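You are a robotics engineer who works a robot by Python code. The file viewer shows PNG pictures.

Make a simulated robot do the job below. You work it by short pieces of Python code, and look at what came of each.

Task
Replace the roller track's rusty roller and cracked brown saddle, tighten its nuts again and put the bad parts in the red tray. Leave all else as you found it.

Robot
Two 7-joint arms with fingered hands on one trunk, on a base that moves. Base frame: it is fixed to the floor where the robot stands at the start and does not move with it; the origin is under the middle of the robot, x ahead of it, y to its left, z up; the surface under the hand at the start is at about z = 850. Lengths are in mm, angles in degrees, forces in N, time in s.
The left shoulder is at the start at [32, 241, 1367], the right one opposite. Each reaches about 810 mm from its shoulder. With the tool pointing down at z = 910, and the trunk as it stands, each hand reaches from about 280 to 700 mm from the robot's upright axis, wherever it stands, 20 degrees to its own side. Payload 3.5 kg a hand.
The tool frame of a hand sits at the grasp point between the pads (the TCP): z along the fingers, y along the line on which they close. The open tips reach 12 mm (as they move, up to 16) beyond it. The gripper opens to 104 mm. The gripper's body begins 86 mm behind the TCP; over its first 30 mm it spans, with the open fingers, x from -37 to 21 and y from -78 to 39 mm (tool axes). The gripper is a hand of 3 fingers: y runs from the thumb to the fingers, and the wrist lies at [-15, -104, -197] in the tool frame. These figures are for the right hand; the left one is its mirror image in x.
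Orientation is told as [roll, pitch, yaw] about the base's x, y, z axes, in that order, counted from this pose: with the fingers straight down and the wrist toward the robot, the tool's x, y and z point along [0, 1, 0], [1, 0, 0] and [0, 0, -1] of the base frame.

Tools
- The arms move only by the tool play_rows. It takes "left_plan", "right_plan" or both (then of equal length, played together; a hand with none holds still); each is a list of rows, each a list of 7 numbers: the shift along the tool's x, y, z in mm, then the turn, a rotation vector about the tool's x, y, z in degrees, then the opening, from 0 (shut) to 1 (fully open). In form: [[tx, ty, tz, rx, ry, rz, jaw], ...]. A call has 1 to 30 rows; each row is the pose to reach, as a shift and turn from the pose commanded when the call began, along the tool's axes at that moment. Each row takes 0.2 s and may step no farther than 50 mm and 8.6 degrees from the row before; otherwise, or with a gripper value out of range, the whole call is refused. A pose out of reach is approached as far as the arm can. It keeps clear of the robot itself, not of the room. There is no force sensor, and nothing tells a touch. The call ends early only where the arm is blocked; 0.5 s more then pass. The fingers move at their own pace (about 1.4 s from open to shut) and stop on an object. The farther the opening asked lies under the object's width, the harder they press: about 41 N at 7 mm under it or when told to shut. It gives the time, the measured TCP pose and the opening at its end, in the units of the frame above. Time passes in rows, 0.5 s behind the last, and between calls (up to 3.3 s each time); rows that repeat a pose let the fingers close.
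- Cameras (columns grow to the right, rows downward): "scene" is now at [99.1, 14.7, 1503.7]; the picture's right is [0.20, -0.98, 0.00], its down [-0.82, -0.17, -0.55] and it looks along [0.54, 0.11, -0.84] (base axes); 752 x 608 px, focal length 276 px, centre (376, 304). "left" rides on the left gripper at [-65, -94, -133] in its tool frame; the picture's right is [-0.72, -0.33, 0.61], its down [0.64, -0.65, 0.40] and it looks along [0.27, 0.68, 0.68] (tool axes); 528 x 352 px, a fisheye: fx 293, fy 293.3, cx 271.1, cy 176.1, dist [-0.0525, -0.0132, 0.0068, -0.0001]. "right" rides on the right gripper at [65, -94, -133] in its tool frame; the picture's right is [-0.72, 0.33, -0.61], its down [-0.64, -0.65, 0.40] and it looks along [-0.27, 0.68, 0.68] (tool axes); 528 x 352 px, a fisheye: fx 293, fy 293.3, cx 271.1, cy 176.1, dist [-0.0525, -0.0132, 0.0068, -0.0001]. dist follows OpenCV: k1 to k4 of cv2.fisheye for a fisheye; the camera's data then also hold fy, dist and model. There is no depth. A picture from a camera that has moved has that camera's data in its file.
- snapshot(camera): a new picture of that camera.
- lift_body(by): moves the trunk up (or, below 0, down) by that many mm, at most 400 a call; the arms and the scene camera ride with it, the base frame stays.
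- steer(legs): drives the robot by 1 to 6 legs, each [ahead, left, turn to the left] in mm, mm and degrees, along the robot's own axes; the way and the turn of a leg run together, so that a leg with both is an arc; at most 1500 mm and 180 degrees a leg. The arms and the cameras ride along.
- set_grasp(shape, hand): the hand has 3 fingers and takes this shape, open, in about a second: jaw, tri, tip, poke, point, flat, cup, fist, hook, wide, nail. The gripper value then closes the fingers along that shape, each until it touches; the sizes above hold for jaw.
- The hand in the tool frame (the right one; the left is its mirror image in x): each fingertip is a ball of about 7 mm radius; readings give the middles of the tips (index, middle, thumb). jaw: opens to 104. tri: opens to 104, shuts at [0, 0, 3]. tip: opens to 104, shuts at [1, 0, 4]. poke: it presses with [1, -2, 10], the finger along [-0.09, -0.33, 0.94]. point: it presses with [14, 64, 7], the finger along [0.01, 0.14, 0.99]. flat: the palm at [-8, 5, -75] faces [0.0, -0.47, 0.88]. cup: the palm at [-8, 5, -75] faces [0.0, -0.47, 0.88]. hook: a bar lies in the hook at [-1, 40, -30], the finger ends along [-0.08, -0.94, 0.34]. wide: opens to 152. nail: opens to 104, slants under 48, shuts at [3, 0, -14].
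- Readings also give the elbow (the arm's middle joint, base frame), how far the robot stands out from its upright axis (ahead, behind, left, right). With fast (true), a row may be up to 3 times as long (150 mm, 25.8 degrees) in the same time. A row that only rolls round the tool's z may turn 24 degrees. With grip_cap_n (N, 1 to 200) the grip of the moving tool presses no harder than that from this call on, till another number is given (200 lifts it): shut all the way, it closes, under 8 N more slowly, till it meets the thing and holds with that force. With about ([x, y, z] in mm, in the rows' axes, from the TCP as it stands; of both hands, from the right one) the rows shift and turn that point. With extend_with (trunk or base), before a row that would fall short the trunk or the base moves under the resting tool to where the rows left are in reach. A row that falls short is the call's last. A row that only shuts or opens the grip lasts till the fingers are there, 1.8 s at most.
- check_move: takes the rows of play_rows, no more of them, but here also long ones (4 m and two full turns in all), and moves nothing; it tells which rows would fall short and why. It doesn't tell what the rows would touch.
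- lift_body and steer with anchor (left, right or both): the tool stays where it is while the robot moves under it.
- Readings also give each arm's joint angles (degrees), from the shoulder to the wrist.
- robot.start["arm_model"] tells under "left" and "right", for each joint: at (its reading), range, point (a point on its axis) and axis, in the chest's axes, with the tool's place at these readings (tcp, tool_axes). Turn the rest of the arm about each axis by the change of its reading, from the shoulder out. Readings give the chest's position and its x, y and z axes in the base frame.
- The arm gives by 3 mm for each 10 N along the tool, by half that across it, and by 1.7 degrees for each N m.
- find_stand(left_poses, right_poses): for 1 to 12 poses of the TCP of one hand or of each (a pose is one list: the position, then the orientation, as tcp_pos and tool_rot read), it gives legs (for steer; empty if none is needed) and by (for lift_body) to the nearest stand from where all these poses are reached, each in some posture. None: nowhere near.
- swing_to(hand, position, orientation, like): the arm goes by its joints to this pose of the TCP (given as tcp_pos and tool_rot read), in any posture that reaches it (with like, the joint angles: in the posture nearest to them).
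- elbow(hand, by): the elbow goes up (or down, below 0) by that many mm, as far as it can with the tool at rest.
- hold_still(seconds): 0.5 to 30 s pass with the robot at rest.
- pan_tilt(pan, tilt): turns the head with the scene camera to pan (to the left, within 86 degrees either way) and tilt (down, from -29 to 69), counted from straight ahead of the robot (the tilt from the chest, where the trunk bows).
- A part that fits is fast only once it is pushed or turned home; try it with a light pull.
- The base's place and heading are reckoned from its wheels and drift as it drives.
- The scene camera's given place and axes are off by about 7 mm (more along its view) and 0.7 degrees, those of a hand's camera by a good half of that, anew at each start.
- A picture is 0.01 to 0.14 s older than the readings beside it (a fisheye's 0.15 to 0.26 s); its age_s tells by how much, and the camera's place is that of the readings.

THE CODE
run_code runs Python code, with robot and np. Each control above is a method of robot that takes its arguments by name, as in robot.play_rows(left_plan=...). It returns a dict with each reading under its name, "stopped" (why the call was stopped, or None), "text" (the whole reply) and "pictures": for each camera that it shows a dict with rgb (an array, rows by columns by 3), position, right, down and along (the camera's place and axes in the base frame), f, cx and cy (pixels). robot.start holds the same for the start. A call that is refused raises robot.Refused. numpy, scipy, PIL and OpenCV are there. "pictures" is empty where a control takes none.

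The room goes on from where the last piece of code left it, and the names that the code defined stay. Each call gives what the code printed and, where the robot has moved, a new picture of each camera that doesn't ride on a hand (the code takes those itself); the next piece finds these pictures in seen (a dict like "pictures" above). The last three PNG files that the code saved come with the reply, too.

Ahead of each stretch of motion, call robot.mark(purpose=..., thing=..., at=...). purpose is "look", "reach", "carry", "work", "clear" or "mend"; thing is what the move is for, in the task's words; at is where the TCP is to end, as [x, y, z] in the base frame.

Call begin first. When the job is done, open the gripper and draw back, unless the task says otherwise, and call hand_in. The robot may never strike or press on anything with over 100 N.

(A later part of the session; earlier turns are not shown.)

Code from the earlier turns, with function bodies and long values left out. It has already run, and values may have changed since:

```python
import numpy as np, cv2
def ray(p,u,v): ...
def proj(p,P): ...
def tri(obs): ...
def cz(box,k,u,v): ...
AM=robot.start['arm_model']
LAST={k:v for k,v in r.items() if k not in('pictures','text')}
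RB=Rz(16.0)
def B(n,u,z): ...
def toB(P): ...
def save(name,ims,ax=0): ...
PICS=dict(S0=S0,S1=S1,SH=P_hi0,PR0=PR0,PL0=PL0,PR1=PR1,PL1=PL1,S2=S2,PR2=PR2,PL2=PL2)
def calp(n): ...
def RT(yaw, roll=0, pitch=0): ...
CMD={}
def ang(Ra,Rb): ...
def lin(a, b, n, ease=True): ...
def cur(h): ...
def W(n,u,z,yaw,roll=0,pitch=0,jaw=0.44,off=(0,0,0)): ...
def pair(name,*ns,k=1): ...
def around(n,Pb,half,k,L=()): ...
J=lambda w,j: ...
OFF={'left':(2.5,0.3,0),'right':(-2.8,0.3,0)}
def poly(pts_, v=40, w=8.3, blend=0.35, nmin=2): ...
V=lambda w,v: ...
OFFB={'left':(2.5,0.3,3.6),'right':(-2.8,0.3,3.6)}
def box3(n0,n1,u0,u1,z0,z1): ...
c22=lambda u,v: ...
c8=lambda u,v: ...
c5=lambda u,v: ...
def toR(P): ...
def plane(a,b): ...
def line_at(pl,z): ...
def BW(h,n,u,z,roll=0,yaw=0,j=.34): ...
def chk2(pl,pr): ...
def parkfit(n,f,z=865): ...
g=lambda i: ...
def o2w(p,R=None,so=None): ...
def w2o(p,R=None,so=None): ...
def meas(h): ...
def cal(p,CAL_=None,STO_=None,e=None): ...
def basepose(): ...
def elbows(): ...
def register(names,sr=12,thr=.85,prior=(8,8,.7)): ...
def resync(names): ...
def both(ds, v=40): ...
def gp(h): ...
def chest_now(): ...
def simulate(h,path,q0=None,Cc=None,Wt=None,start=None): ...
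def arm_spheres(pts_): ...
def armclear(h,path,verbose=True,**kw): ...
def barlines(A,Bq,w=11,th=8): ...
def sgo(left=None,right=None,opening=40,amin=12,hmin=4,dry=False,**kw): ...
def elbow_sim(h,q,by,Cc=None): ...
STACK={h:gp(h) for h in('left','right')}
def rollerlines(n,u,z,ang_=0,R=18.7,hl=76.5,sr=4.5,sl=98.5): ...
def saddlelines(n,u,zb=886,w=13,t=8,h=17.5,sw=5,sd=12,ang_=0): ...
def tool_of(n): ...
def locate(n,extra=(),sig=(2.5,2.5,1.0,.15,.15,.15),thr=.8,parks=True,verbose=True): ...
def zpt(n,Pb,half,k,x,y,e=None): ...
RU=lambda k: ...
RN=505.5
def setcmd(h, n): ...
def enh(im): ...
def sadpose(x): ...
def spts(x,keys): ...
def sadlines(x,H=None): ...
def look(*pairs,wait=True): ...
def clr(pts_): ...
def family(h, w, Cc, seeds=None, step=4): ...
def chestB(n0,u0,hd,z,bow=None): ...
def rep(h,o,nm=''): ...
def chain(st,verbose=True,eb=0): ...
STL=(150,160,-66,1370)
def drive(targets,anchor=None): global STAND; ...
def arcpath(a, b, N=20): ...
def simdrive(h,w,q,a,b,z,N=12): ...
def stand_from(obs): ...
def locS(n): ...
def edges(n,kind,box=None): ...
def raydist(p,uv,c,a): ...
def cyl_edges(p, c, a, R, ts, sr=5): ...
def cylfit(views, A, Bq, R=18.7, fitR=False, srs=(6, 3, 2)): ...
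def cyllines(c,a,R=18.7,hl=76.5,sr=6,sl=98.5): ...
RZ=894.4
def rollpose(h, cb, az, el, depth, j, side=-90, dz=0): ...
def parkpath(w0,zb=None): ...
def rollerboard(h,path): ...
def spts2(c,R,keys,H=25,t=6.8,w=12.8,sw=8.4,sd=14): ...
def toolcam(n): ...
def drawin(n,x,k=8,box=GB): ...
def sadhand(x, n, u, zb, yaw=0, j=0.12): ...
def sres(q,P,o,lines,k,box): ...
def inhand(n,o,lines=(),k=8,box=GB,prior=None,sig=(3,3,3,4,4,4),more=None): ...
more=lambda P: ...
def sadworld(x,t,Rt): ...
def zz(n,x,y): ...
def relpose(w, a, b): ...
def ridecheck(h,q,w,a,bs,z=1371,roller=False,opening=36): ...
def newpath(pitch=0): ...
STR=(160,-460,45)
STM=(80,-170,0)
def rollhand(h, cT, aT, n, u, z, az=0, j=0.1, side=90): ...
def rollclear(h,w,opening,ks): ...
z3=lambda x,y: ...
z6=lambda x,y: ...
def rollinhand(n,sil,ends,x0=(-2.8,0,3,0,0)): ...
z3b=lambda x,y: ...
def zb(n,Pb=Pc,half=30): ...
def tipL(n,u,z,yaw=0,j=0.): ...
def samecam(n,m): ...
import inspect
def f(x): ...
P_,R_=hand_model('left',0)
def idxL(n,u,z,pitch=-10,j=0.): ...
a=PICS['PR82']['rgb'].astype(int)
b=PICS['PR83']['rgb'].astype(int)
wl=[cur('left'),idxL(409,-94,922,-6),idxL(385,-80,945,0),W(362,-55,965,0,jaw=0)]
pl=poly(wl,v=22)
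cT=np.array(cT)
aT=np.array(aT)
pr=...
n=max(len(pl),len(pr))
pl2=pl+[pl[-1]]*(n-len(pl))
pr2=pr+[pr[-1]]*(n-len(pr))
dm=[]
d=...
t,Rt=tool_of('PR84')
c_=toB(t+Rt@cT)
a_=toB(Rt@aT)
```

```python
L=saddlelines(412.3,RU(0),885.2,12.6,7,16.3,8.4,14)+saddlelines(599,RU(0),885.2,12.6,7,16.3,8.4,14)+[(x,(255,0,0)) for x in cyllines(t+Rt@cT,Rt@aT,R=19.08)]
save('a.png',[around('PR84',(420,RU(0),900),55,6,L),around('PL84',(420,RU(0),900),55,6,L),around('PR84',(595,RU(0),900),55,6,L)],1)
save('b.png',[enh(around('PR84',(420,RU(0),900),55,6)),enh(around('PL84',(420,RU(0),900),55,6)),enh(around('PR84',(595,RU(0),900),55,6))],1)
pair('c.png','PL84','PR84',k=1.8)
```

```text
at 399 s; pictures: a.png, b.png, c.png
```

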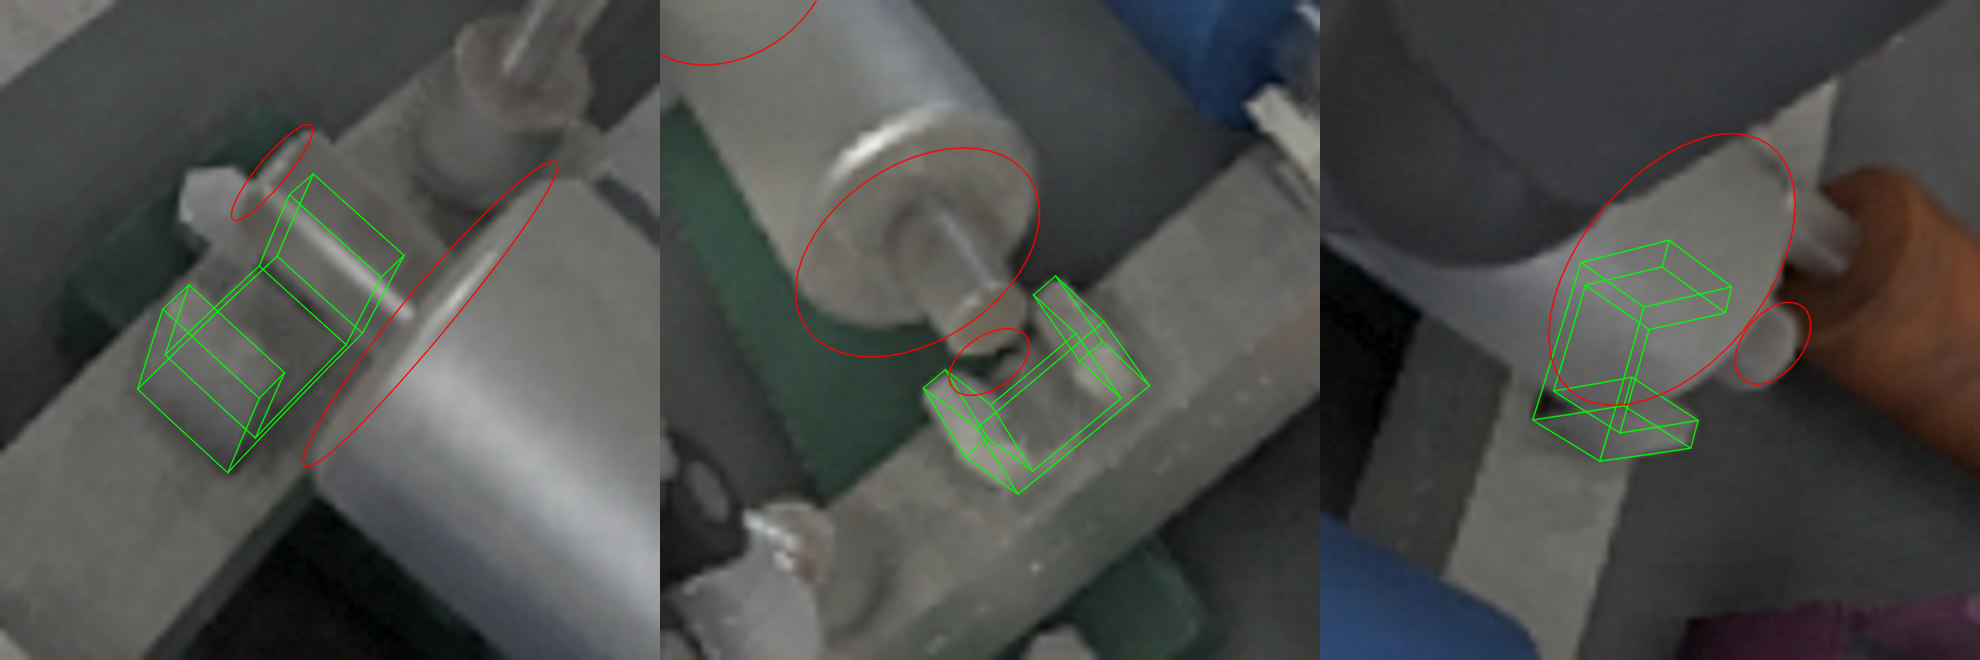

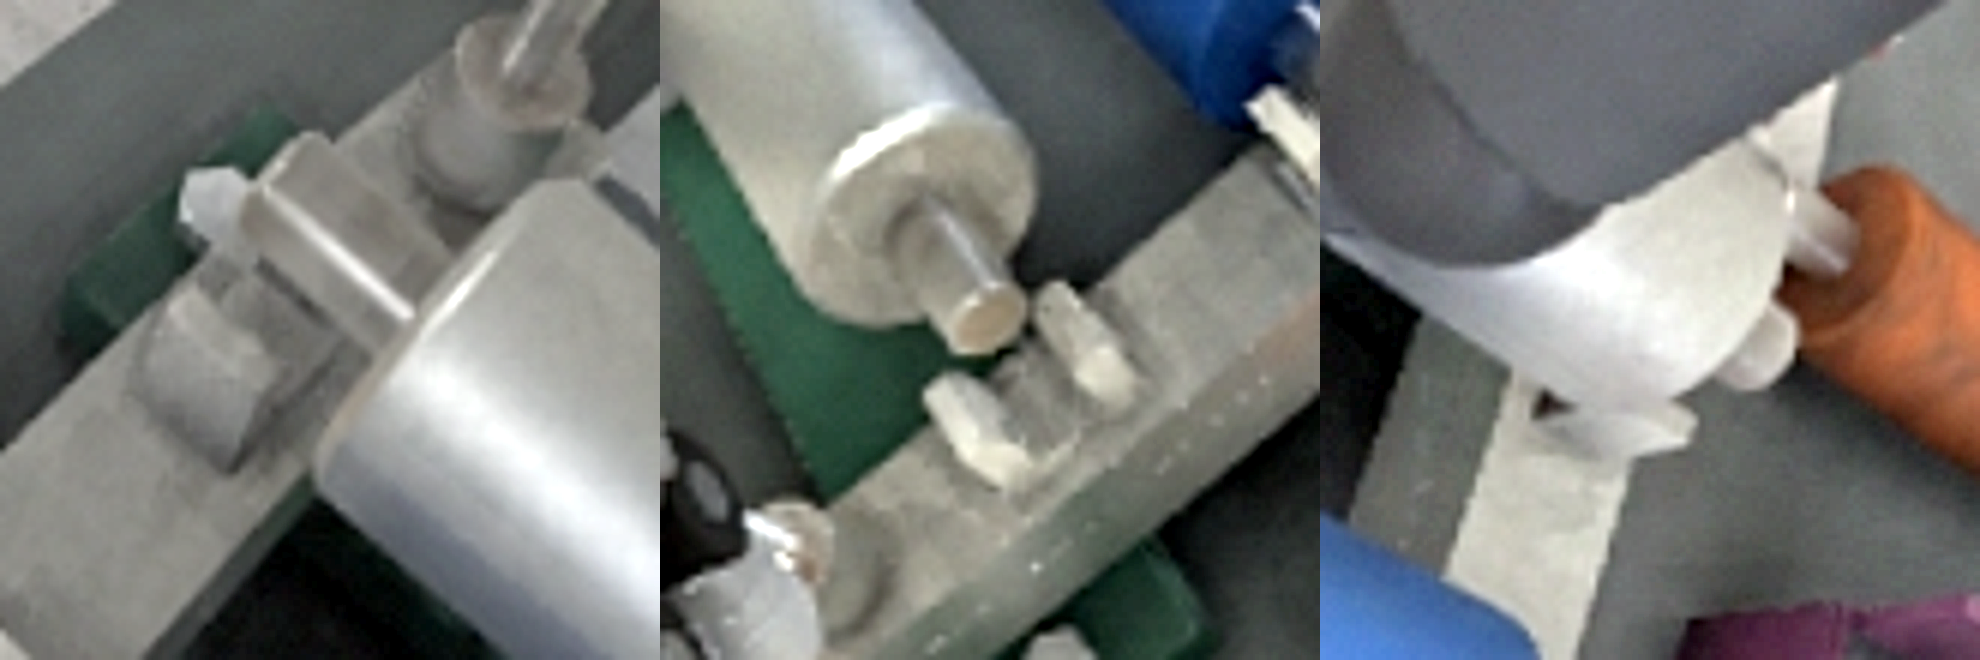

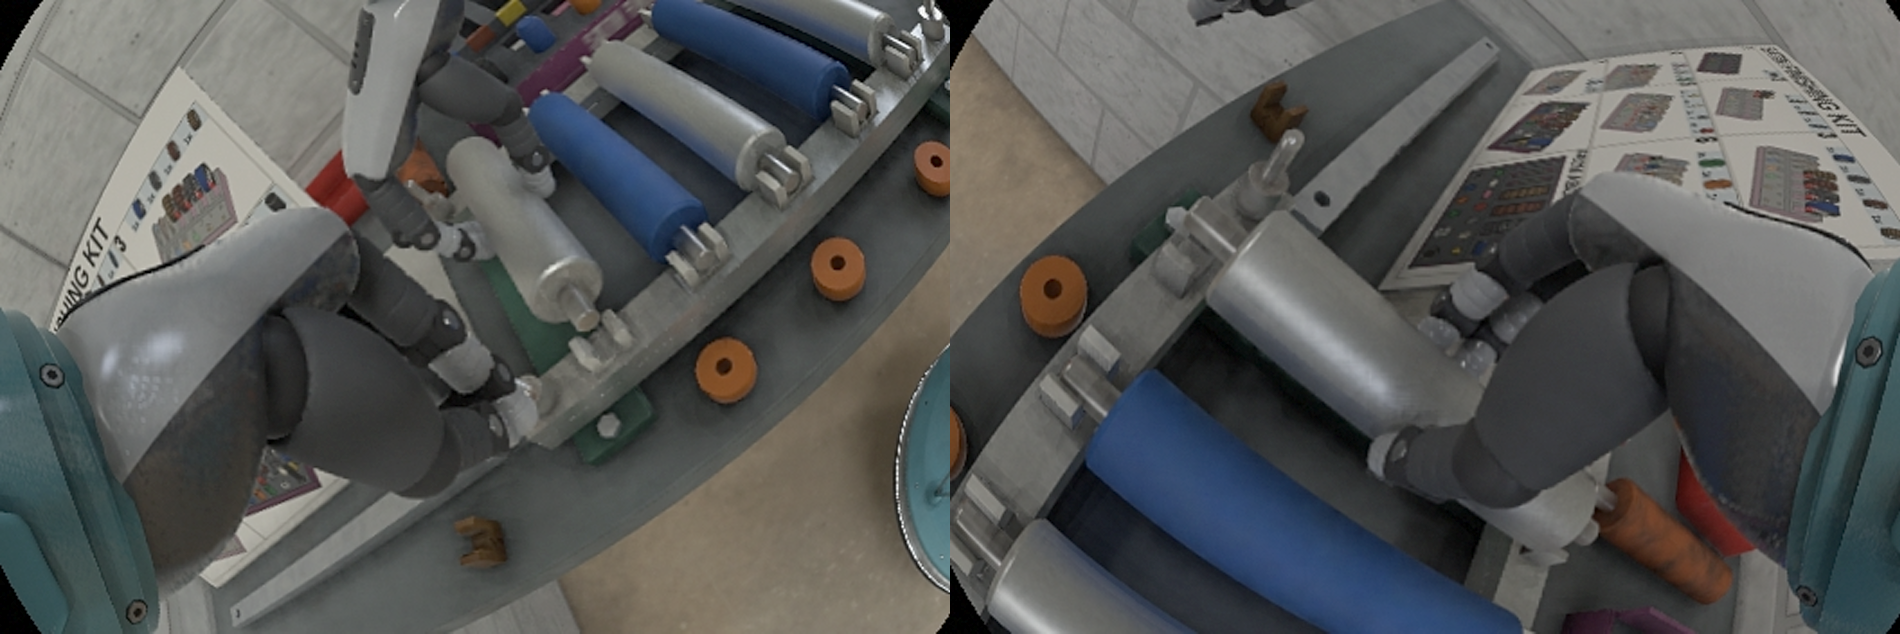

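```python
def apx(n,Pb,half,k,u,v):
    uv=proj(calp(n),B(*Pb)).round().astype(int); return cz((uv[0]-half,uv[1]-half),k,u,v)
a=apx('PR84',(420,RU(0),900),55,6,276,176); b=apx('PL84',(420,RU(0),900),55,6,328,319)
X,res=tri([(calp('PR84'),*a),(calp('PL84'),*b)]); print(toB(X).round(1),res)
Xn=toB(X)
# far stub end from PR84 : on the sphere 196 from the near end
c=apx('PR84',(595,RU(0),900),55,6,1768-1320,343); p=calp('PR84'); d=ray(p,*c)
ts=np.linspace(50,300,2501); Q=(p['position']+ts[:,None]*d)@RB; i=np.argmin(abs(np.linalg.norm(Q-Xn,axis=1)-196)+1e3*(Q[:,0]<560)); print(Q[i].round(1))
# silhouette points in PL84 and PR84
silL=[(457/1.8,175/1.8),(530/1.8,301/1.8),(509/1.8,151/1.8),(592/1.8,263/1.8)]
save('a.png',[around('PL84',(500,RU(0),914),80,6,[(x,(255,0,0)) for x in cyllines(B(*(Xn+Q[i])/2),B(*(Q[i]-Xn))/196,R=19.08,hl=75.5,sl=98)])],1)
```

```text
[408.  -90.5 918.7] [[-0.3, 0.2], [-0.3, 0.0]]
[603.8 -86.4 912.7]
at 399 s; pictures: a.png
```

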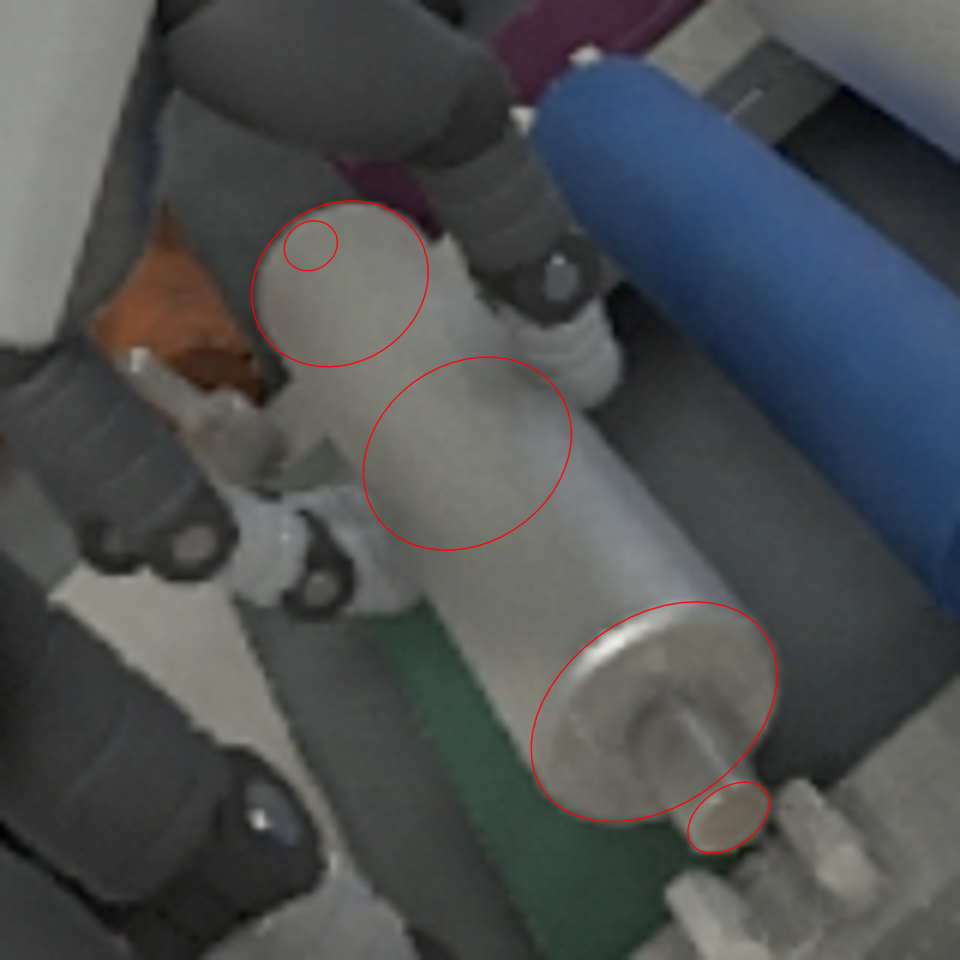

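```python
Xf=Q[i].copy(); cW=B(*(Xn+Xf)/2); aW=B(*(Xf-Xn)); aW/=np.linalg.norm(aW)
setcmd('right','PR84'); t0,R0=CMD['right']
cT=R0.T@(cW-t0); aT=R0.T@aW; print(cT.round(1),aT.round(3))
pr=lin(cur('right'),rollhand('right',cT,aT,RN,RU(0),911),2)+[rollhand('right',cT,aT,RN,RU(0),z) for z in (906,901,897,894.5)]
robot.mark(purpose='carry',thing='new roller',at=pr[-1][0].tolist())
sgo(right=pr)
look(('right','PR85'),('left','PL85'))
locate('PR85'); locate('PL85')
L=saddlelines(412.3,RU(0),885.2,12.6,7,16.3,8.4,14)+saddlelines(599,RU(0),885.2,12.6,7,16.3,8.4,14)+[(x,(255,0,0)) for x in cyllines(B(RN,RU(0),RZ),B(1,0,0),R=19.08,hl=75.5,sl=98)]
save('a.png',[around('PR85',(420,RU(0),900),55,6,L),around('PL85',(420,RU(0),900),55,6,L),around('PR85',(595,RU(0),900),55,6,L)],1)
save('b.png',[enh(around('PR85',(420,RU(0),900),55,6)),enh(around('PL85',(420,RU(0),900),55,6)),enh(around('PR85',(595,RU(0),900),55,6))],1)
pair('c.png','PL85','PR85',k=1.8)
```

```text
[-0.8 -1.4  2.9] [-1.     0.005 -0.001]
 arm right {'boardL': (96, 2), 'boardR': (104, 5), 'bench': (111, 0)} ik err 126.1 end elbow [ 455. -358. 1229.] q [  66.  -23.  147.    2. -151.  -86.  172.]
  hand right rows 6 board 1 (-11.7, [65.0, -97.0, -137.0]) wall 264
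Traceback (most recent call last):
  File "code186", line 7, in <module>
    sgo(right=pr)
    ~~~^^^^^^^^^^
  File "code88", line 13, in sgo
    if not ok: raise RuntimeError('too close')
               ^^^^^^^^^^^^^^^^^^^^^^^^^^^^^^^
RuntimeError: too close
at 399 s; pictures: none, as the robot has not moved
```

```python
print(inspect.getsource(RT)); print(R0)
import types
names={'R0','t0','P0','UV','Q','R_','P_','Rr','cR','aR','Xn','Xf','cW','aW','X','L','box','obs','uv0','wp','pa','wl','pl','pr','dm','ts','res','silL','Rt','c_','a_','p','s','f','a','b','c','d','t','n','i','w'}
import dis
for k,v in list(globals().items()):
    if isinstance(v,types.FunctionType) and v.__code__.co_filename.startswith('code'):
        used=set()
        def rec(co):
            for ins in dis.get_instructions(co):
                if ins.opname in('LOAD_GLOBAL','LOAD_NAME'): used.add(ins.argval)
            for cc in co.co_consts:
                if isinstance(cc,types.CodeType): rec(cc)
        rec(v.__code__)
        if used&names: print(k,used&names)
```

```text
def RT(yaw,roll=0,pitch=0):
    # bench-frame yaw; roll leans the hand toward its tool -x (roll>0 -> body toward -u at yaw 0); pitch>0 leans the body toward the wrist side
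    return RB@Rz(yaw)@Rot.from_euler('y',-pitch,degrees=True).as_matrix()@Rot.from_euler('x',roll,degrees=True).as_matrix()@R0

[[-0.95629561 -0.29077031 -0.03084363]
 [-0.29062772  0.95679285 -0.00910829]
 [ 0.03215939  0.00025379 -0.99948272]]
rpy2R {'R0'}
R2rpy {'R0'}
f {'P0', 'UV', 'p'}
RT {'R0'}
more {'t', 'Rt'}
at 399 s; pictures: none, as the robot has not moved
```

```python
R0=np.array([[0,1,0],[1,0,0],[0,0,-1.]])
pr=lin(cur('right'),rollhand('right',cT,aT,RN,RU(0),911),2)+[rollhand('right',cT,aT,RN,RU(0),z) for z in (906,901,897,894.5)]
print([toB(w[0]).round(1).tolist() for w in pr],ang(pr[-1][1],CMD['right'][1]))
assert ang(pr[-1][1],CMD['right'][1])<4
robot.mark(purpose='carry',thing='new roller',at=pr[-1][0].tolist())
sgo(right=pr)
look(('right','PR85'),('left','PL85'))
locate('PR85'); locate('PL85')
LL=saddlelines(412.3,RU(0),885.2,12.6,7,16.3,8.4,14)+saddlelines(599,RU(0),885.2,12.6,7,16.3,8.4,14)+[(x,(255,0,0)) for x in cyllines(B(RN,RU(0),RZ),B(1,0,0),R=19.08,hl=75.5,sl=98)]
save('a.png',[around('PR85',(420,RU(0),900),55,6,LL),around('PL85',(420,RU(0),900),55,6,LL),around('PR85',(595,RU(0),900),55,6,LL)],1)
save('b.png',[enh(around('PR85',(420,RU(0),900),55,6)),enh(around('PL85',(420,RU(0),900),55,6)),enh(around('PR85',(595,RU(0),900),55,6))],1)
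pair('c.png','PL85','PR85',k=1.8)
```

```text
[[505.0, -86.2, 916.3], [504.8, -85.3, 913.9], [504.8, -85.3, 908.9], [504.8, -85.3, 903.9], [504.8, -85.3, 899.9], [504.8, -85.3, 897.4]] 2.1346654722918417
 arm right {'boardR': (20, 5)} ik err 0.2 end elbow [ 546. -449. 1198.] q [ 56.  10. -87.  62.  48. -35.  19.]
  hand right rows 6 board 5 (25.2, [-13.0, 45.0, -42.0]) wall 355
t 400.3
  right B [504.3 -84.6 899.5] rot [-0.2 -0.1 89.6] err [-0.5  0.7  2.1] [ 0.1  -0.28 -0.1 ] w 25.8 tips [[6.6, 21.3, 4.0], [-10.8, 22.0, 4.1], [0.0, -23.4, 3.0]]
{'left': [-0.0, 16.0, 1257.0], 'right': [545.0, -448.0, 1199.0]}
PR85 {'lb12': 0.1, 'pNL': 0.0} 
   true tool - reading [ 0.7  0.4 -1.5]  true - CMD [0.4 0.2 1.1] [-0.03 -0.29 -0.26] ball [508.  -84.8 895. ]
PL85 {'bL': 0.1, 'lb02': 0.0, 'pFL': 0.0, 'pNL': 0.1} 
   true tool - reading [-0.1  0.1 -0.6]  true - CMD [-0.4  1.   0.2] [ 0.18 -0.   -0.  ] ball [361.9 -51.5 961.6]
at 401 s; pictures: scene, a.png, b.png, c.png
```

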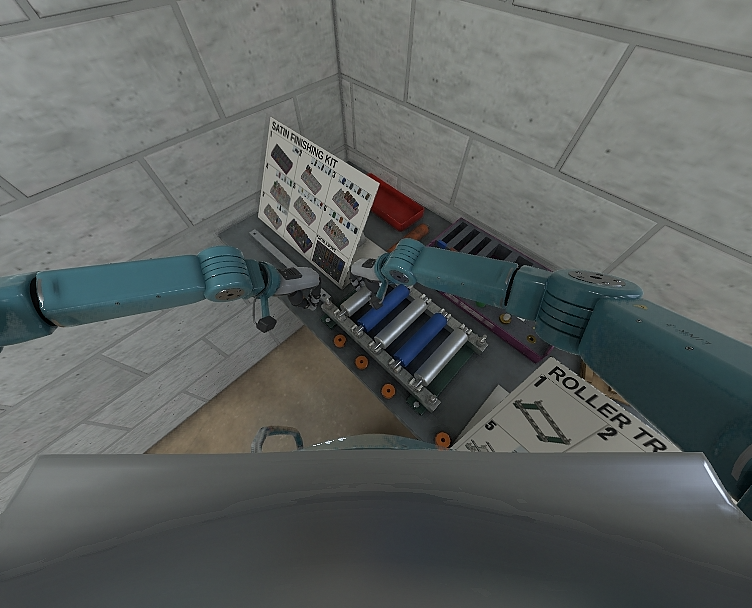

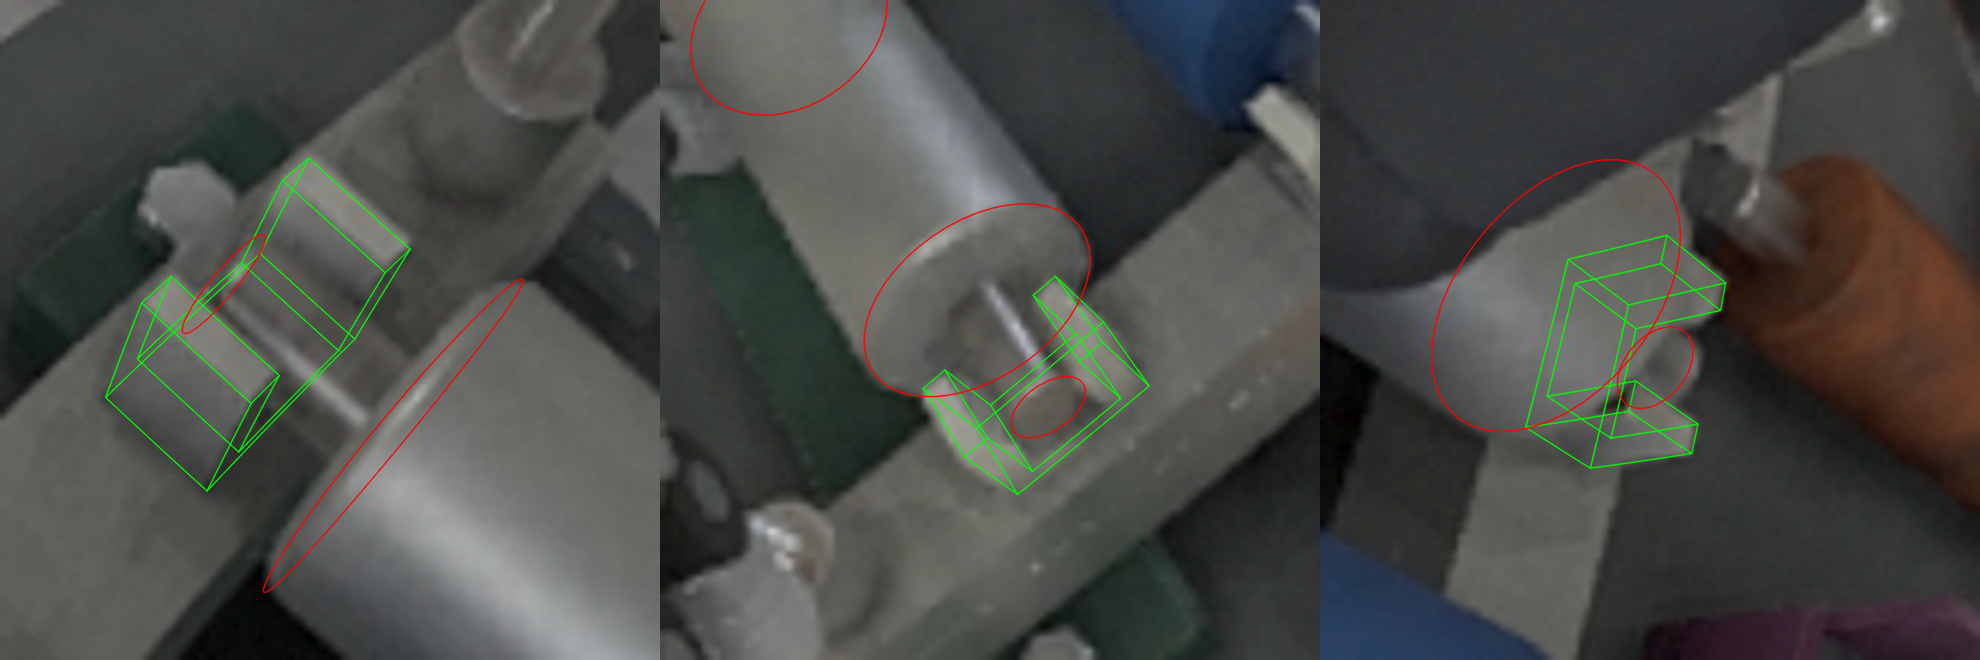

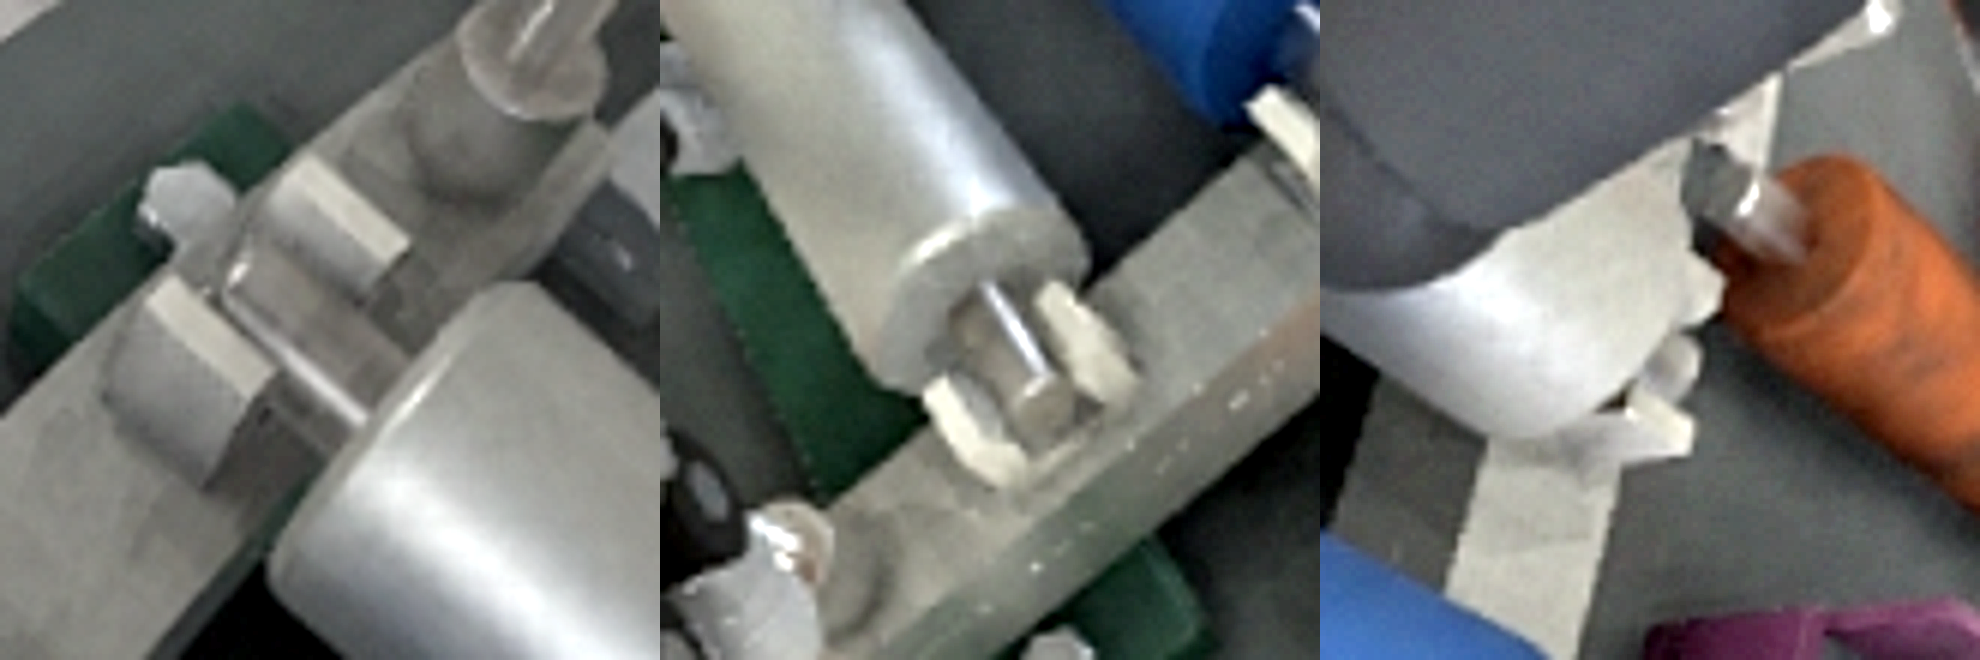

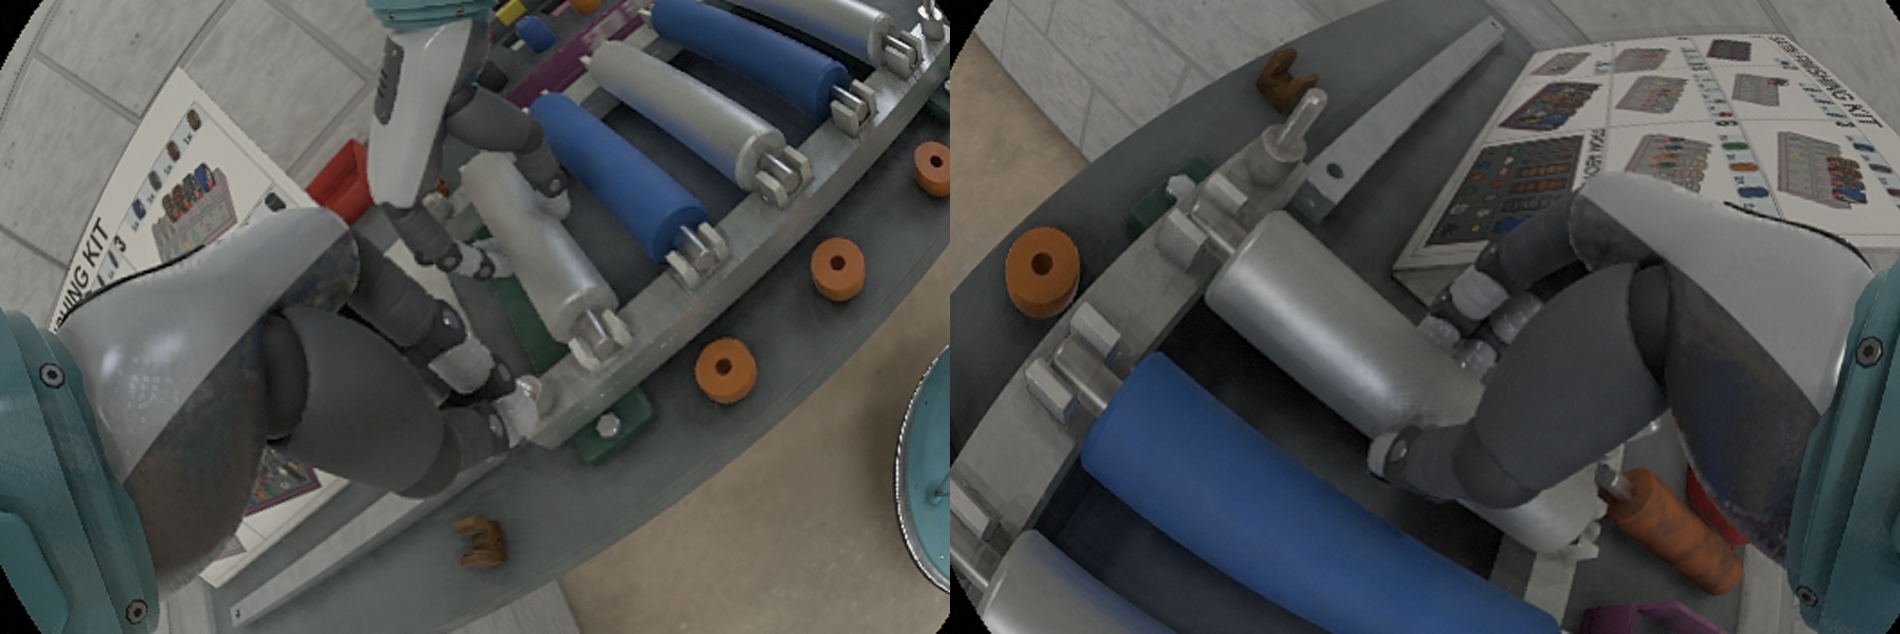

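```python
print(STL,STM,STR); print(basepose()); print({h:LAST[h+'_joints'] if h+'_joints' in LAST else None for h in CMD}); print([k for k in LAST])
```

```text
(150, 160, -66, 1370) (80, -170, 0) (160, -460, 45)
(np.float64(158.6), np.float64(-457.2), np.float64(44.81))
{'left': None, 'right': None}
['stopped', 'clock', 'left_tcp_pos', 'left_tool_rot', 'left_width', 'left_shape', 'left_fingertips', 'left_joint angles', 'left_elbow', 'right_tcp_pos', 'right_tool_rot', 'right_width', 'right_shape', 'right_fingertips', 'right_joint angles', 'right_elbow', 'trunk travel left (down, up)', 'robot x, y, heading', 'stands out', 'chest position', 'chest axes', 'head pan, tilt', "left joints allow a turn about the tool's z of", "right joints allow a turn about the tool's z of", 'stopped in row 8 (left hand)']
at 401 s; pictures: none, as the robot has not moved
```

```python
print(PICS['PL46'].keys()); 
print(STACK, OFFB, OFF)
print(LAST['left_joint angles'],LAST['right_joint angles'],LAST['chest position'])
STB=(63,-85,0); STRn=tuple(basepose())
for h,w in (('left',BW('left',429.2,339.7,960,9)),('right',BW('right',430,4,960))):
    ww=relpose(w,STB,STRn); print(h,toB(ww[0]).round())
```

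```text
dict_keys(['position', 'right', 'down', 'along', 'f', 'cx', 'cy', 'fy', 'dist', 'model', 'age_s', 'rgb', 'cam', 'stand', 'state', 'tool', 'fused'])
{'left': array([429.2, 339.7, 863.4]), 'right': array([430. ,   4. , 863.6])} {'left': (2.5, 0.3, 3.6), 'right': (-2.8, 0.3, 3.6)} {'left': (2.5, 0.3, 0), 'right': (-2.8, 0.3, 0)}
[60.8, 48.8, -91.8, 106.9, 44.6, -38.3, 28.3] [56.1, 10.2, -86.7, 62.7, 46.8, -36.0, 19.5] [294.9, -386.1, 1373.4]
left [121. 100. 963.]
right [ 354. -134.  964.]
at 401 s; pictures: none, as the robot has not moved
```

```python
R_=lambda n,u,z,y,j=.2,roll=0:W(n,u,z,y,roll,jaw=j,off=OFF['right'])
ZP=975
preB={'left':BW('left',429.2,339.7,ZP,9,j=.33),'right':BW('right',430,4,ZP,j=.33)}
rideR={h:relpose(preB[h],STB,STRn) for h in CMD}
c0=cur('right')
pr=[J(c0,.29),J(c0,.33),J(c0,.37),J(c0,.41)]+poly([J(c0,.41),V((c0[0]+[0,0,45],c0[1],.41),16),(c0[0]+RB@[-25,-10,75],c0[1],.41),rideR['right']])
pl=poly([cur('left'),rideR['left']]); pl=[cur('left')]*(len(pr)-len(pl))+pl
sgo(left=pl,right=pr,dry=True)
qs={h:simulate(h,p_)[-1][0] for h,p_ in (('left',pl),('right',pr))}
def barpath(zs,n1):
    return {h:poly([BW(h,STACK[h][0],STACK[h][1],zs,r_),BW(h,STACK[h][0],STACK[h][1],955,r_),BW(h,STACK[h][0]+10,u_,960,r_),BW(h,n1,u_,955,r_),BW(h,n1,u_,907.6,r_)]) for h,r_,u_ in (('left',9,-42.6),('right',0,-378.3))}
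for zc in (1373,):
  for by in (-100,-140,-170,-200):
    ql,el=elbow_sim('left',qs['left'],by); print('by',by,'elbow at R',el,ql.round())
    ridecheck('left',ql,rideR['left'],STRn,[STB],z=zc)
    o=simulate('left',[BW('left',429.2,339.7,857,9)],q0=ql,Cc=chestB(*STB,zc)); rep('left',o,'down')
    o=simulate('left',barpath(857,599)['left'],q0=o[-1][0],Cc=chestB(*STB,zc)); rep('left',o,'carry')
  ridecheck('right',qs['right'],rideR['right'],STRn,[STB],z=zc)
  o=simulate('right',[BW('right',430,4,857,0)],q0=qs['right'],Cc=chestB(*STB,zc)); rep('right',o,'down')
  o=simulate('right',barpath(857,599)['right'],q0=o[-1][0],Cc=chestB(*STB,zc)); rep('right',o,'carry')
```

```text
arm left {} ik err 0.2 end elbow [-168.  -24. 1336.] q [ 46.  85. -84. 119.  18. -43.  69.]
  hand left rows 15 board 0 (129.2, [12.0, 40.0, -18.0]) wall 308
 arm right {'boardR': (-8, 12)} ik err 0.1 end elbow [ 472. -430. 1156.] q [ 45.  -2. -84.  94.   6. -97.  85.]
  hand right rows 15 board 0 (25.2, [-13.0, 45.0, -42.0]) wall 360
  hands apart 65.0
Traceback (most recent call last):
  File "code191", line 9, in <module>
    sgo(left=pl,right=pr,dry=True)
    ~~~^^^^^^^^^^^^^^^^^^^^^^^^^^^
  File "code88", line 13, in sgo
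    if not ok: raise RuntimeError('too close')
               ^^^^^^^^^^^^^^^^^^^^^^^^^^^^^^^
RuntimeError: too close
at 401 s; pictures: none, as the robot has not moved
```

```python
import io,contextlib,itertools
def quiet(fn,*a,**k):
    with contextlib.redirect_stdout(io.StringIO()): return fn(*a,**k)
res_=[]
for n_,u_,z_,y_ in itertools.product((430,470),(-50,-110,-170),(985,1030),(0,25)):
    w=relpose(BW('right',n_,u_,z_,0,y_,j=.33),STB,STRn)
    pr=poly([J(c0,.41),V((c0[0]+[0,0,45],c0[1],.41),16),(c0[0]+RB@[-10,-10,75],c0[1],.41),w])
    m,o=armclear('right',pr,verbose=False); q=o[-1][0]
    m2=quiet(ridecheck,'right',q,w,STRn,[STB],z=1373)
    o2=simulate('right',[BW('right',430,4,920),BW('right',430,4,857,0)],q0=q,Cc=chestB(*STB,1373))
    rg=np.array(AM['right']['range']); mg=min(np.minimum(x[0]-rg[:,0],rg[:,1]-x[0]).min() for x in o+o2)
    print((n_,u_,z_,y_),toB(w[0]).round(),'move',m,'ride',m2,'margin %.0f'%mg,'err %.1f'%max(x[2] for x in o+o2),o2[-1][1][3].round(),o2[-1][0].round())
print(AM['right']['range'],AM['left']['range'])
```

```text
(430, -50, 985, 0) [ 392. -172.  989.] move -27 ride -22 margin 16 err 0.1 [ 272. -273. 1132.] [ 38.  -5. -90.  72.  -1. -77.  90.]
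(430, -50, 985, 25) [ 392. -173.  989.] move -3 ride -10 margin 18 err 0.2 [ 267. -273. 1129.] [ 37.  -5. -88.  72.  -2. -77.  89.]
(430, -50, 1030, 0) [ 392. -172. 1034.] move -5 ride -4 margin 10 err 0.1 [ 277. -273. 1136.] [ 40.  -5. -92.  72.   1. -77.  92.]
(430, -50, 1030, 25) [ 392. -173. 1034.] move 21 ride 11 margin 18 err 0.1 [ 274. -273. 1133.] [ 39.  -5. -91.  72.  -0. -77.  91.]
(430, -110, 985, 0) [ 434. -215.  989.] move -18 ride -25 margin 18 err 0.1 [ 270. -273. 1131.] [ 38.  -5. -90.  72.  -1. -77.  90.]
(430, -110, 985, 25) [ 434. -216.  989.] move 20 ride -1 margin 18 err 0.0 [ 265. -273. 1127.] [ 36.  -5. -88.  72.  -3. -77.  88.]
(430, -110, 1030, 0) [ 434. -215. 1034.] move 5 ride -6 margin 11 err 0.1 [ 276. -273. 1135.] [ 39.  -5. -92.  72.   1. -77.  92.]
(430, -110, 1030, 25) [ 434. -216. 1034.] move 22 ride 19 margin 18 err 0.1 [ 272. -273. 1132.] [ 38.  -5. -90.  72.  -1. -77.  90.]
(430, -170, 985, 0) [ 477. -257.  989.] move 10 ride -13 margin 18 err 0.1 [ 269. -273. 1130.] [ 37.  -5. -89.  72.  -2. -77.  89.]
(430, -170, 985, 25) [ 476. -258.  989.] move 22 ride 16 margin 18 err 0.2 [ 263. -273. 1126.] [ 36.  -5. -87.  72.  -3. -77.  88.]
(430, -170, 1030, 0) [ 477. -257. 1034.] move 22 ride 6 margin 16 err 0.1 [ 275. -273. 1134.] [ 39.  -5. -91.  72.   0. -77.  91.]
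(430, -170, 1030, 25) [ 476. -258. 1034.] move 22 ride 36 margin 14 err 0.2 [ 269. -273. 1130.] [ 38.  -5. -89.  72.  -1. -77.  90.]
(470, -50, 985, 0) [ 420. -144.  989.] move -13 ride -12 margin 18 err 0.1 [ 273. -273. 1133.] [ 39.  -5. -91.  72.  -0. -77.  91.]
(470, -50, 985, 25) [ 420. -145.  989.] move 10 ride 2 margin 18 err 0.2 [ 269. -273. 1130.] [ 37.  -5. -89.  72.  -2. -77.  89.]
(470, -50, 1030, 0) [ 420. -144. 1034.] move 10 ride 9 margin 16 err 0.1 [ 279. -273. 1137.] [ 40.  -5. -93.  72.   1. -77.  92.]
(470, -50, 1030, 25) [ 420. -145. 1034.] move 22 ride 24 margin 18 err 0.1 [ 275. -273. 1134.] [ 39.  -5. -91.  72.   0. -77.  91.]
(470, -110, 985, 0) [ 463. -186.  989.] move -4 ride -13 margin 18 err 0.1 [ 272. -273. 1132.] [ 38.  -5. -90.  72.  -1. -77.  90.]
(470, -110, 985, 25) [ 462. -187.  989.] move 22 ride 10 margin 18 err 0.2 [ 267. -273. 1128.] [ 37.  -5. -88.  72.  -2. -77.  89.]
(470, -110, 1030, 0) [ 463. -186. 1034.] move 20 ride 7 margin 17 err 0.1 [ 277. -273. 1136.] [ 40.  -5. -92.  72.   1. -77.  92.]
(470, -110, 1030, 25) [ 462. -187. 1034.] move 22 ride 30 margin 18 err 0.1 [ 273. -273. 1133.] [ 39.  -5. -91.  72.  -0. -77.  91.]
(470, -170, 985, 0) [ 505. -229.  989.] move 21 ride -2 margin 18 err 0.1 [ 270. -273. 1131.] [ 38.  -5. -90.  72.  -1. -77.  90.]
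(470, -170, 985, 25) [ 505. -230.  989.] move 22 ride 24 margin 18 err 0.0 [ 265. -273. 1127.] [ 36.  -5. -88.  72.  -3. -77.  88.]
(470, -170, 1030, 0) [ 505. -229. 1034.] move 22 ride 17 margin 18 err 0.1 [ 276. -273. 1135.] [ 39.  -5. -92.  72.   1. -77.  92.]
(470, -170, 1030, 25) [ 505. -230. 1034.] move 22 ride 45 margin 18 err 0.2 [ 271. -273. 1131.] [ 38.  -5. -90.  72.  -1. -77.  90.]
[[-66.0, 170.0], [-23.0, 147.0], [-147.0, 147.0], [2.0, 144.0], [-164.0, 164.0], [-115.0, 115.0], [-172.0, 172.0]] [[-66.0, 170.0], [-23.0, 147.0], [-147.0, 147.0], [2.0, 144.0], [-164.0, 164.0], [-115.0, 115.0], [-172.0, 172.0]]
at 401 s; pictures: none, as the robot has not moved
```

```python
rideR['right']=relpose(BW('right',465,-110,1035,0,30,j=.33),STB,STRn)
pr=[J(c0,.29),J(c0,.33),J(c0,.37),J(c0,.41)]+poly([J(c0,.41),V((c0[0]+[0,0,45],c0[1],.41),16),(c0[0]+RB@[-8,-10,80],c0[1],.41),rideR['right']])
qr=simulate('right',pr)[-1][0]; ridecheck('right',qr,rideR['right'],STRn,[STB],z=1373)
for ride in ((429,340,975),(435,260,985),(435,190,990)):
  wl_=relpose(BW('left',*ride,9,j=.33),STB,STRn); pl=poly([cur('left'),wl_]); q1=simulate('left',pl)[-1]; print(ride,toB(wl_[0]).round(),'elbow',q1[1][3].round())
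  for by in (-80,-120,-160,-200):
    ql,el=elbow_sim('left',q1[0],by); print(' by',by,'elbow at R',el,ql.round())
    ridecheck('left',ql,wl_,STRn,[STB],z=1373)
    o=simulate('left',[BW('left',429.2,339.7,930,9),BW('left',429.2,339.7,857,9)],q0=ql,Cc=chestB(*STB,1373)); rep('left',o,'down')
    o=simulate('left',barpath(857,599)['left'],q0=o[-1][0],Cc=chestB(*STB,1373)); rep('left',o,'carry')
```

```text
ride right {'boardL': (110, 23), 'boardR': (37, 5), 'bench': (97, 23)}
(429, 340, 975) [121. 100. 978.] elbow [-168.  -25. 1336.]
 by -80 elbow at R [-194.  -78. 1255.] [-20.  68.  -6. 119.  26. -51.  41.]
   ride left {'wallL': (-45, 23), 'boardL': (74, 23), 'bench': (35, 16)}
   down clear -28@0/2 err 0.0 margin 32 elbow [  79.  386. 1176.] q [-11.  51. -19.  98.  14. -39.  35.]
Traceback (most recent call last):
  File "code193", line 11, in <module>
    o=simulate('left',barpath(857,599)['left'],q0=o[-1][0],Cc=chestB(*STB,1373)); rep('left',o,'carry')
                      ^^^^^^^
NameError: name 'barpath' is not defined
at 401 s; pictures: none, as the robot has not moved
```

```python
def barpath(zs,n1):
    return {h:poly([BW(h,STACK[h][0],STACK[h][1],zs,r_),BW(h,STACK[h][0],STACK[h][1],955,r_),BW(h,STACK[h][0]+10,u_,960,r_),BW(h,n1,u_,955,r_),BW(h,n1,u_,907.6,r_)]) for h,r_,u_ in (('left',9,-42.6),('right',0,-378.3))}
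for ride in ((429,340,975),(435,260,985),(435,190,990)):
  wl_=relpose(BW('left',*ride,9,j=.33),STB,STRn); pl=poly([cur('left'),wl_]); q1=simulate('left',pl)[-1]; print(ride,toB(wl_[0]).round(),'elbow',q1[1][3].round())
  for by in (-120,-160,-200,-240):
    ql,el=elbow_sim('left',q1[0],by); print(' by',by,'elbow at R',el,ql.round())
    ridecheck('left',ql,wl_,STRn,[STB],z=1373)
    o=simulate('left',[BW('left',429.2,339.7,930,9),BW('left',429.2,339.7,857,9)],q0=ql,Cc=chestB(*STB,1373)); rep('left',o,'down')
    o=simulate('left',barpath(857,599)['left'],q0=o[-1][0],Cc=chestB(*STB,1373)); rep('left',o,'carry')
o=simulate('right',[BW('right',430,4,930),BW('right',430,4,857,0)],q0=qr,Cc=chestB(*STB,1373)); rep('right',o,'down')
o=simulate('right',barpath(857,599)['right'],q0=o[-1][0],Cc=chestB(*STB,1373)); rep('right',o,'carry')
```

```text
(429, 340, 975) [121. 100. 978.] elbow [-168.  -25. 1336.]
 by -120 elbow at R [-191. -106. 1216.] [-21.  58.   2. 119.  27. -56.  30.]
   ride left {'wallL': (-23, 23), 'boardL': (74, 23), 'bench': (35, 16)}
   down clear -7@0/2 err 0.0 margin 32 elbow [  67.  366. 1157.] q [-13.  45. -11.  98.  17. -41.  25.]
   carry clear -11@2/19 err 0.2 margin 16 elbow [ 269.  103. 1130.] q [ 33.  -7. -39.  63. -16. -67.  40.]
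 by -160 elbow at R [-177. -137. 1175.] [-20.  47.   8. 119.  28. -61.  18.]
   ride left {'wallL': (9, 23), 'boardL': (74, 23), 'bench': (35, 16)}
   down clear 24@0/2 err 0.0 margin 32 elbow [  56.  339. 1135.] q [-14.  38.  -3.  98.  19. -44.  13.]
   carry clear 20@2/19 err 0.2 margin 14 elbow [ 260.   90. 1127.] q [ 31.  -9. -33.  63. -20. -66.  36.]
 by -200 elbow at R [-149. -170. 1135.] [-17.  36.  14. 119.  27. -67.   5.]
   ride left {'wallL': (52, 23), 'boardL': (74, 23), 'bench': (35, 16)}
   down clear 66@0/2 err 0.0 margin 32 elbow [  50.  302. 1111.] q [-14.  29.   6.  98.  20. -47.  -0.]
   carry clear 63@2/19 err 0.1 margin 9 elbow [ 249.   72. 1125.] q [ 29. -14. -25.  63. -26. -64.  31.]
 by -240 elbow at R [ -93. -207. 1095.] [-11.  21.  22. 119.  23. -74. -11.]
   ride left {'wallL': (81, 23), 'boardL': (74, 23), 'bench': (35, 16)}
   down clear 95@1/2 err 0.0 margin 32 elbow [  56.  246. 1086.] q [-11.  16.  17.  98.  20. -52. -17.]
   carry clear 89@18/19 err 0.1 margin 0 elbow [ 235.   42. 1129.] q [ 26. -21. -13.  63. -35. -60.  23.]
(435, 260, 985) [181.  47. 988.] elbow [-134.   -9. 1303.]
 by -120 elbow at R [-155. -100. 1182.] [ -8.  53. -13. 127.  17. -70.  37.]
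   ride left {'wallL': (-2, 23), 'boardL': (74, 23), 'bench': (45, 14)}
   down clear -19@0/2 err 0.0 margin 32 elbow [  73.  378. 1167.] q [-12.  49. -15.  98.  15. -40.  30.]
   carry clear -23@2/19 err 0.2 margin 18 elbow [ 273.  108. 1132.] q [ 34.  -5. -42.  63. -14. -68.  42.]
 by -160 elbow at R [-139. -140. 1143.] [-11.  41.  -5. 127.  16. -73.  25.]
   ride left {'wallL': (38, 23), 'boardL': (74, 23), 'bench': (45, 14)}
   down clear 18@0/2 err 0.0 margin 32 elbow [  58.  345. 1139.] q [-14.  39.  -4.  98.  18. -43.  15.]
   carry clear 14@2/19 err 0.2 margin 14 elbow [ 262.   93. 1127.] q [ 31.  -9. -34.  63. -19. -67.  37.]
 by -200 elbow at R [-101. -190. 1102.] [-11.  26.   4. 127.  13. -78.   8.]
   ride left {'wallL': (100, 23), 'boardL': (74, 23), 'bench': (45, 14)}
   down clear 75@0/2 err 0.0 margin 32 elbow [  50.  294. 1107.] q [-14.  27.   7.  98.  20. -48.  -3.]
   carry clear 72@2/19 err 0.1 margin 8 elbow [ 247.   68. 1125.] q [ 28. -15. -24.  63. -27. -64.  30.]
 by -240 elbow at R [   8. -267. 1070.] [ -5.  -1.  20. 127.   6. -83. -21.]
   ride left {'boardL': (74, 23), 'bench': (45, 14)}
   down clear 95@1/2 err 0.0 margin 27 elbow [  76.  192. 1072.] q [ -7.   4.  28.  98.  19. -56. -33.]
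   carry clear 89@18/19 err 0.1 margin 0 elbow [ 235.   42. 1129.] q [ 26. -21. -13.  63. -35. -60.  23.]
(435, 190, 990) [231.  -2. 993.] elbow [ -87.    1. 1265.]
 by -120 elbow at R [-108. -106. 1144.] [  1.  43. -25. 130.   8. -82.  40.]
   ride left {'wallL': (36, 23), 'boardL': (76, 23), 'bench': (50, 12)}
   down clear -26@0/2 err 0.0 margin 32 elbow [  78.  384. 1174.] q [-11.  51. -18.  98.  15. -40.  34.]
   carry clear -31@2/19 err 0.2 margin 18 elbow [ 276.  112. 1133.] q [ 35.  -5. -44.  63. -12. -68.  43.]
 by -160 elbow at R [ -87. -165. 1105.] [ -5.  29. -14. 130.   4. -84.  24.]
   ride left {'wallL': (92, 23), 'boardL': (76, 23), 'bench': (50, 12)}
   down clear 27@0/2 err 0.0 margin 32 elbow [  56.  337. 1133.] q [-14.  37.  -2.  98.  19. -44.  12.]
   carry clear 23@2/19 err 0.2 margin 13 elbow [ 259.   89. 1126.] q [ 31. -10. -33.  63. -21. -66.  36.]
 by -200 elbow at R [  -2. -274. 1070.] [ -7.   1.   3. 130.  -4. -84.  -7.]
   ride left {'boardL': (76, 23), 'bench': (50, 12)}
   down clear 95@1/2 err 0.0 margin 32 elbow [  61.  230. 1081.] q [-10.  12.  20.  98.  20. -53. -22.]
   carry clear 89@18/19 err 0.1 margin 0 elbow [ 235.   42. 1129.] q [ 26. -21. -13.  63. -35. -60.  23.]
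 by -240 elbow at R [  -2. -274. 1070.] [ -7.   1.   3. 130.  -4. -84.  -7.]
   ride left {'boardL': (76, 23), 'bench': (50, 12)}
   down clear 95@1/2 err 0.0 margin 32 elbow [  61.  230. 1081.] q [-10.  12.  20.  98.  20. -53. -22.]
   carry clear 89@18/19 err 0.1 margin 0 elbow [ 235.   42. 1129.] q [ 26. -21. -13.  63. -35. -60.  23.]
   down clear 198@1/2 err 0.0 margin 18 elbow [ 274. -273. 1133.] q [ 39.  -5. -91.  72.  -0. -77.  91.]
   carry clear 37@18/19 err 0.2 margin 19 elbow [ 278. -521. 1230.] q [ 53.  45. -81.  80.  32. -41.  58.]
at 401 s; pictures: none, as the robot has not moved
```

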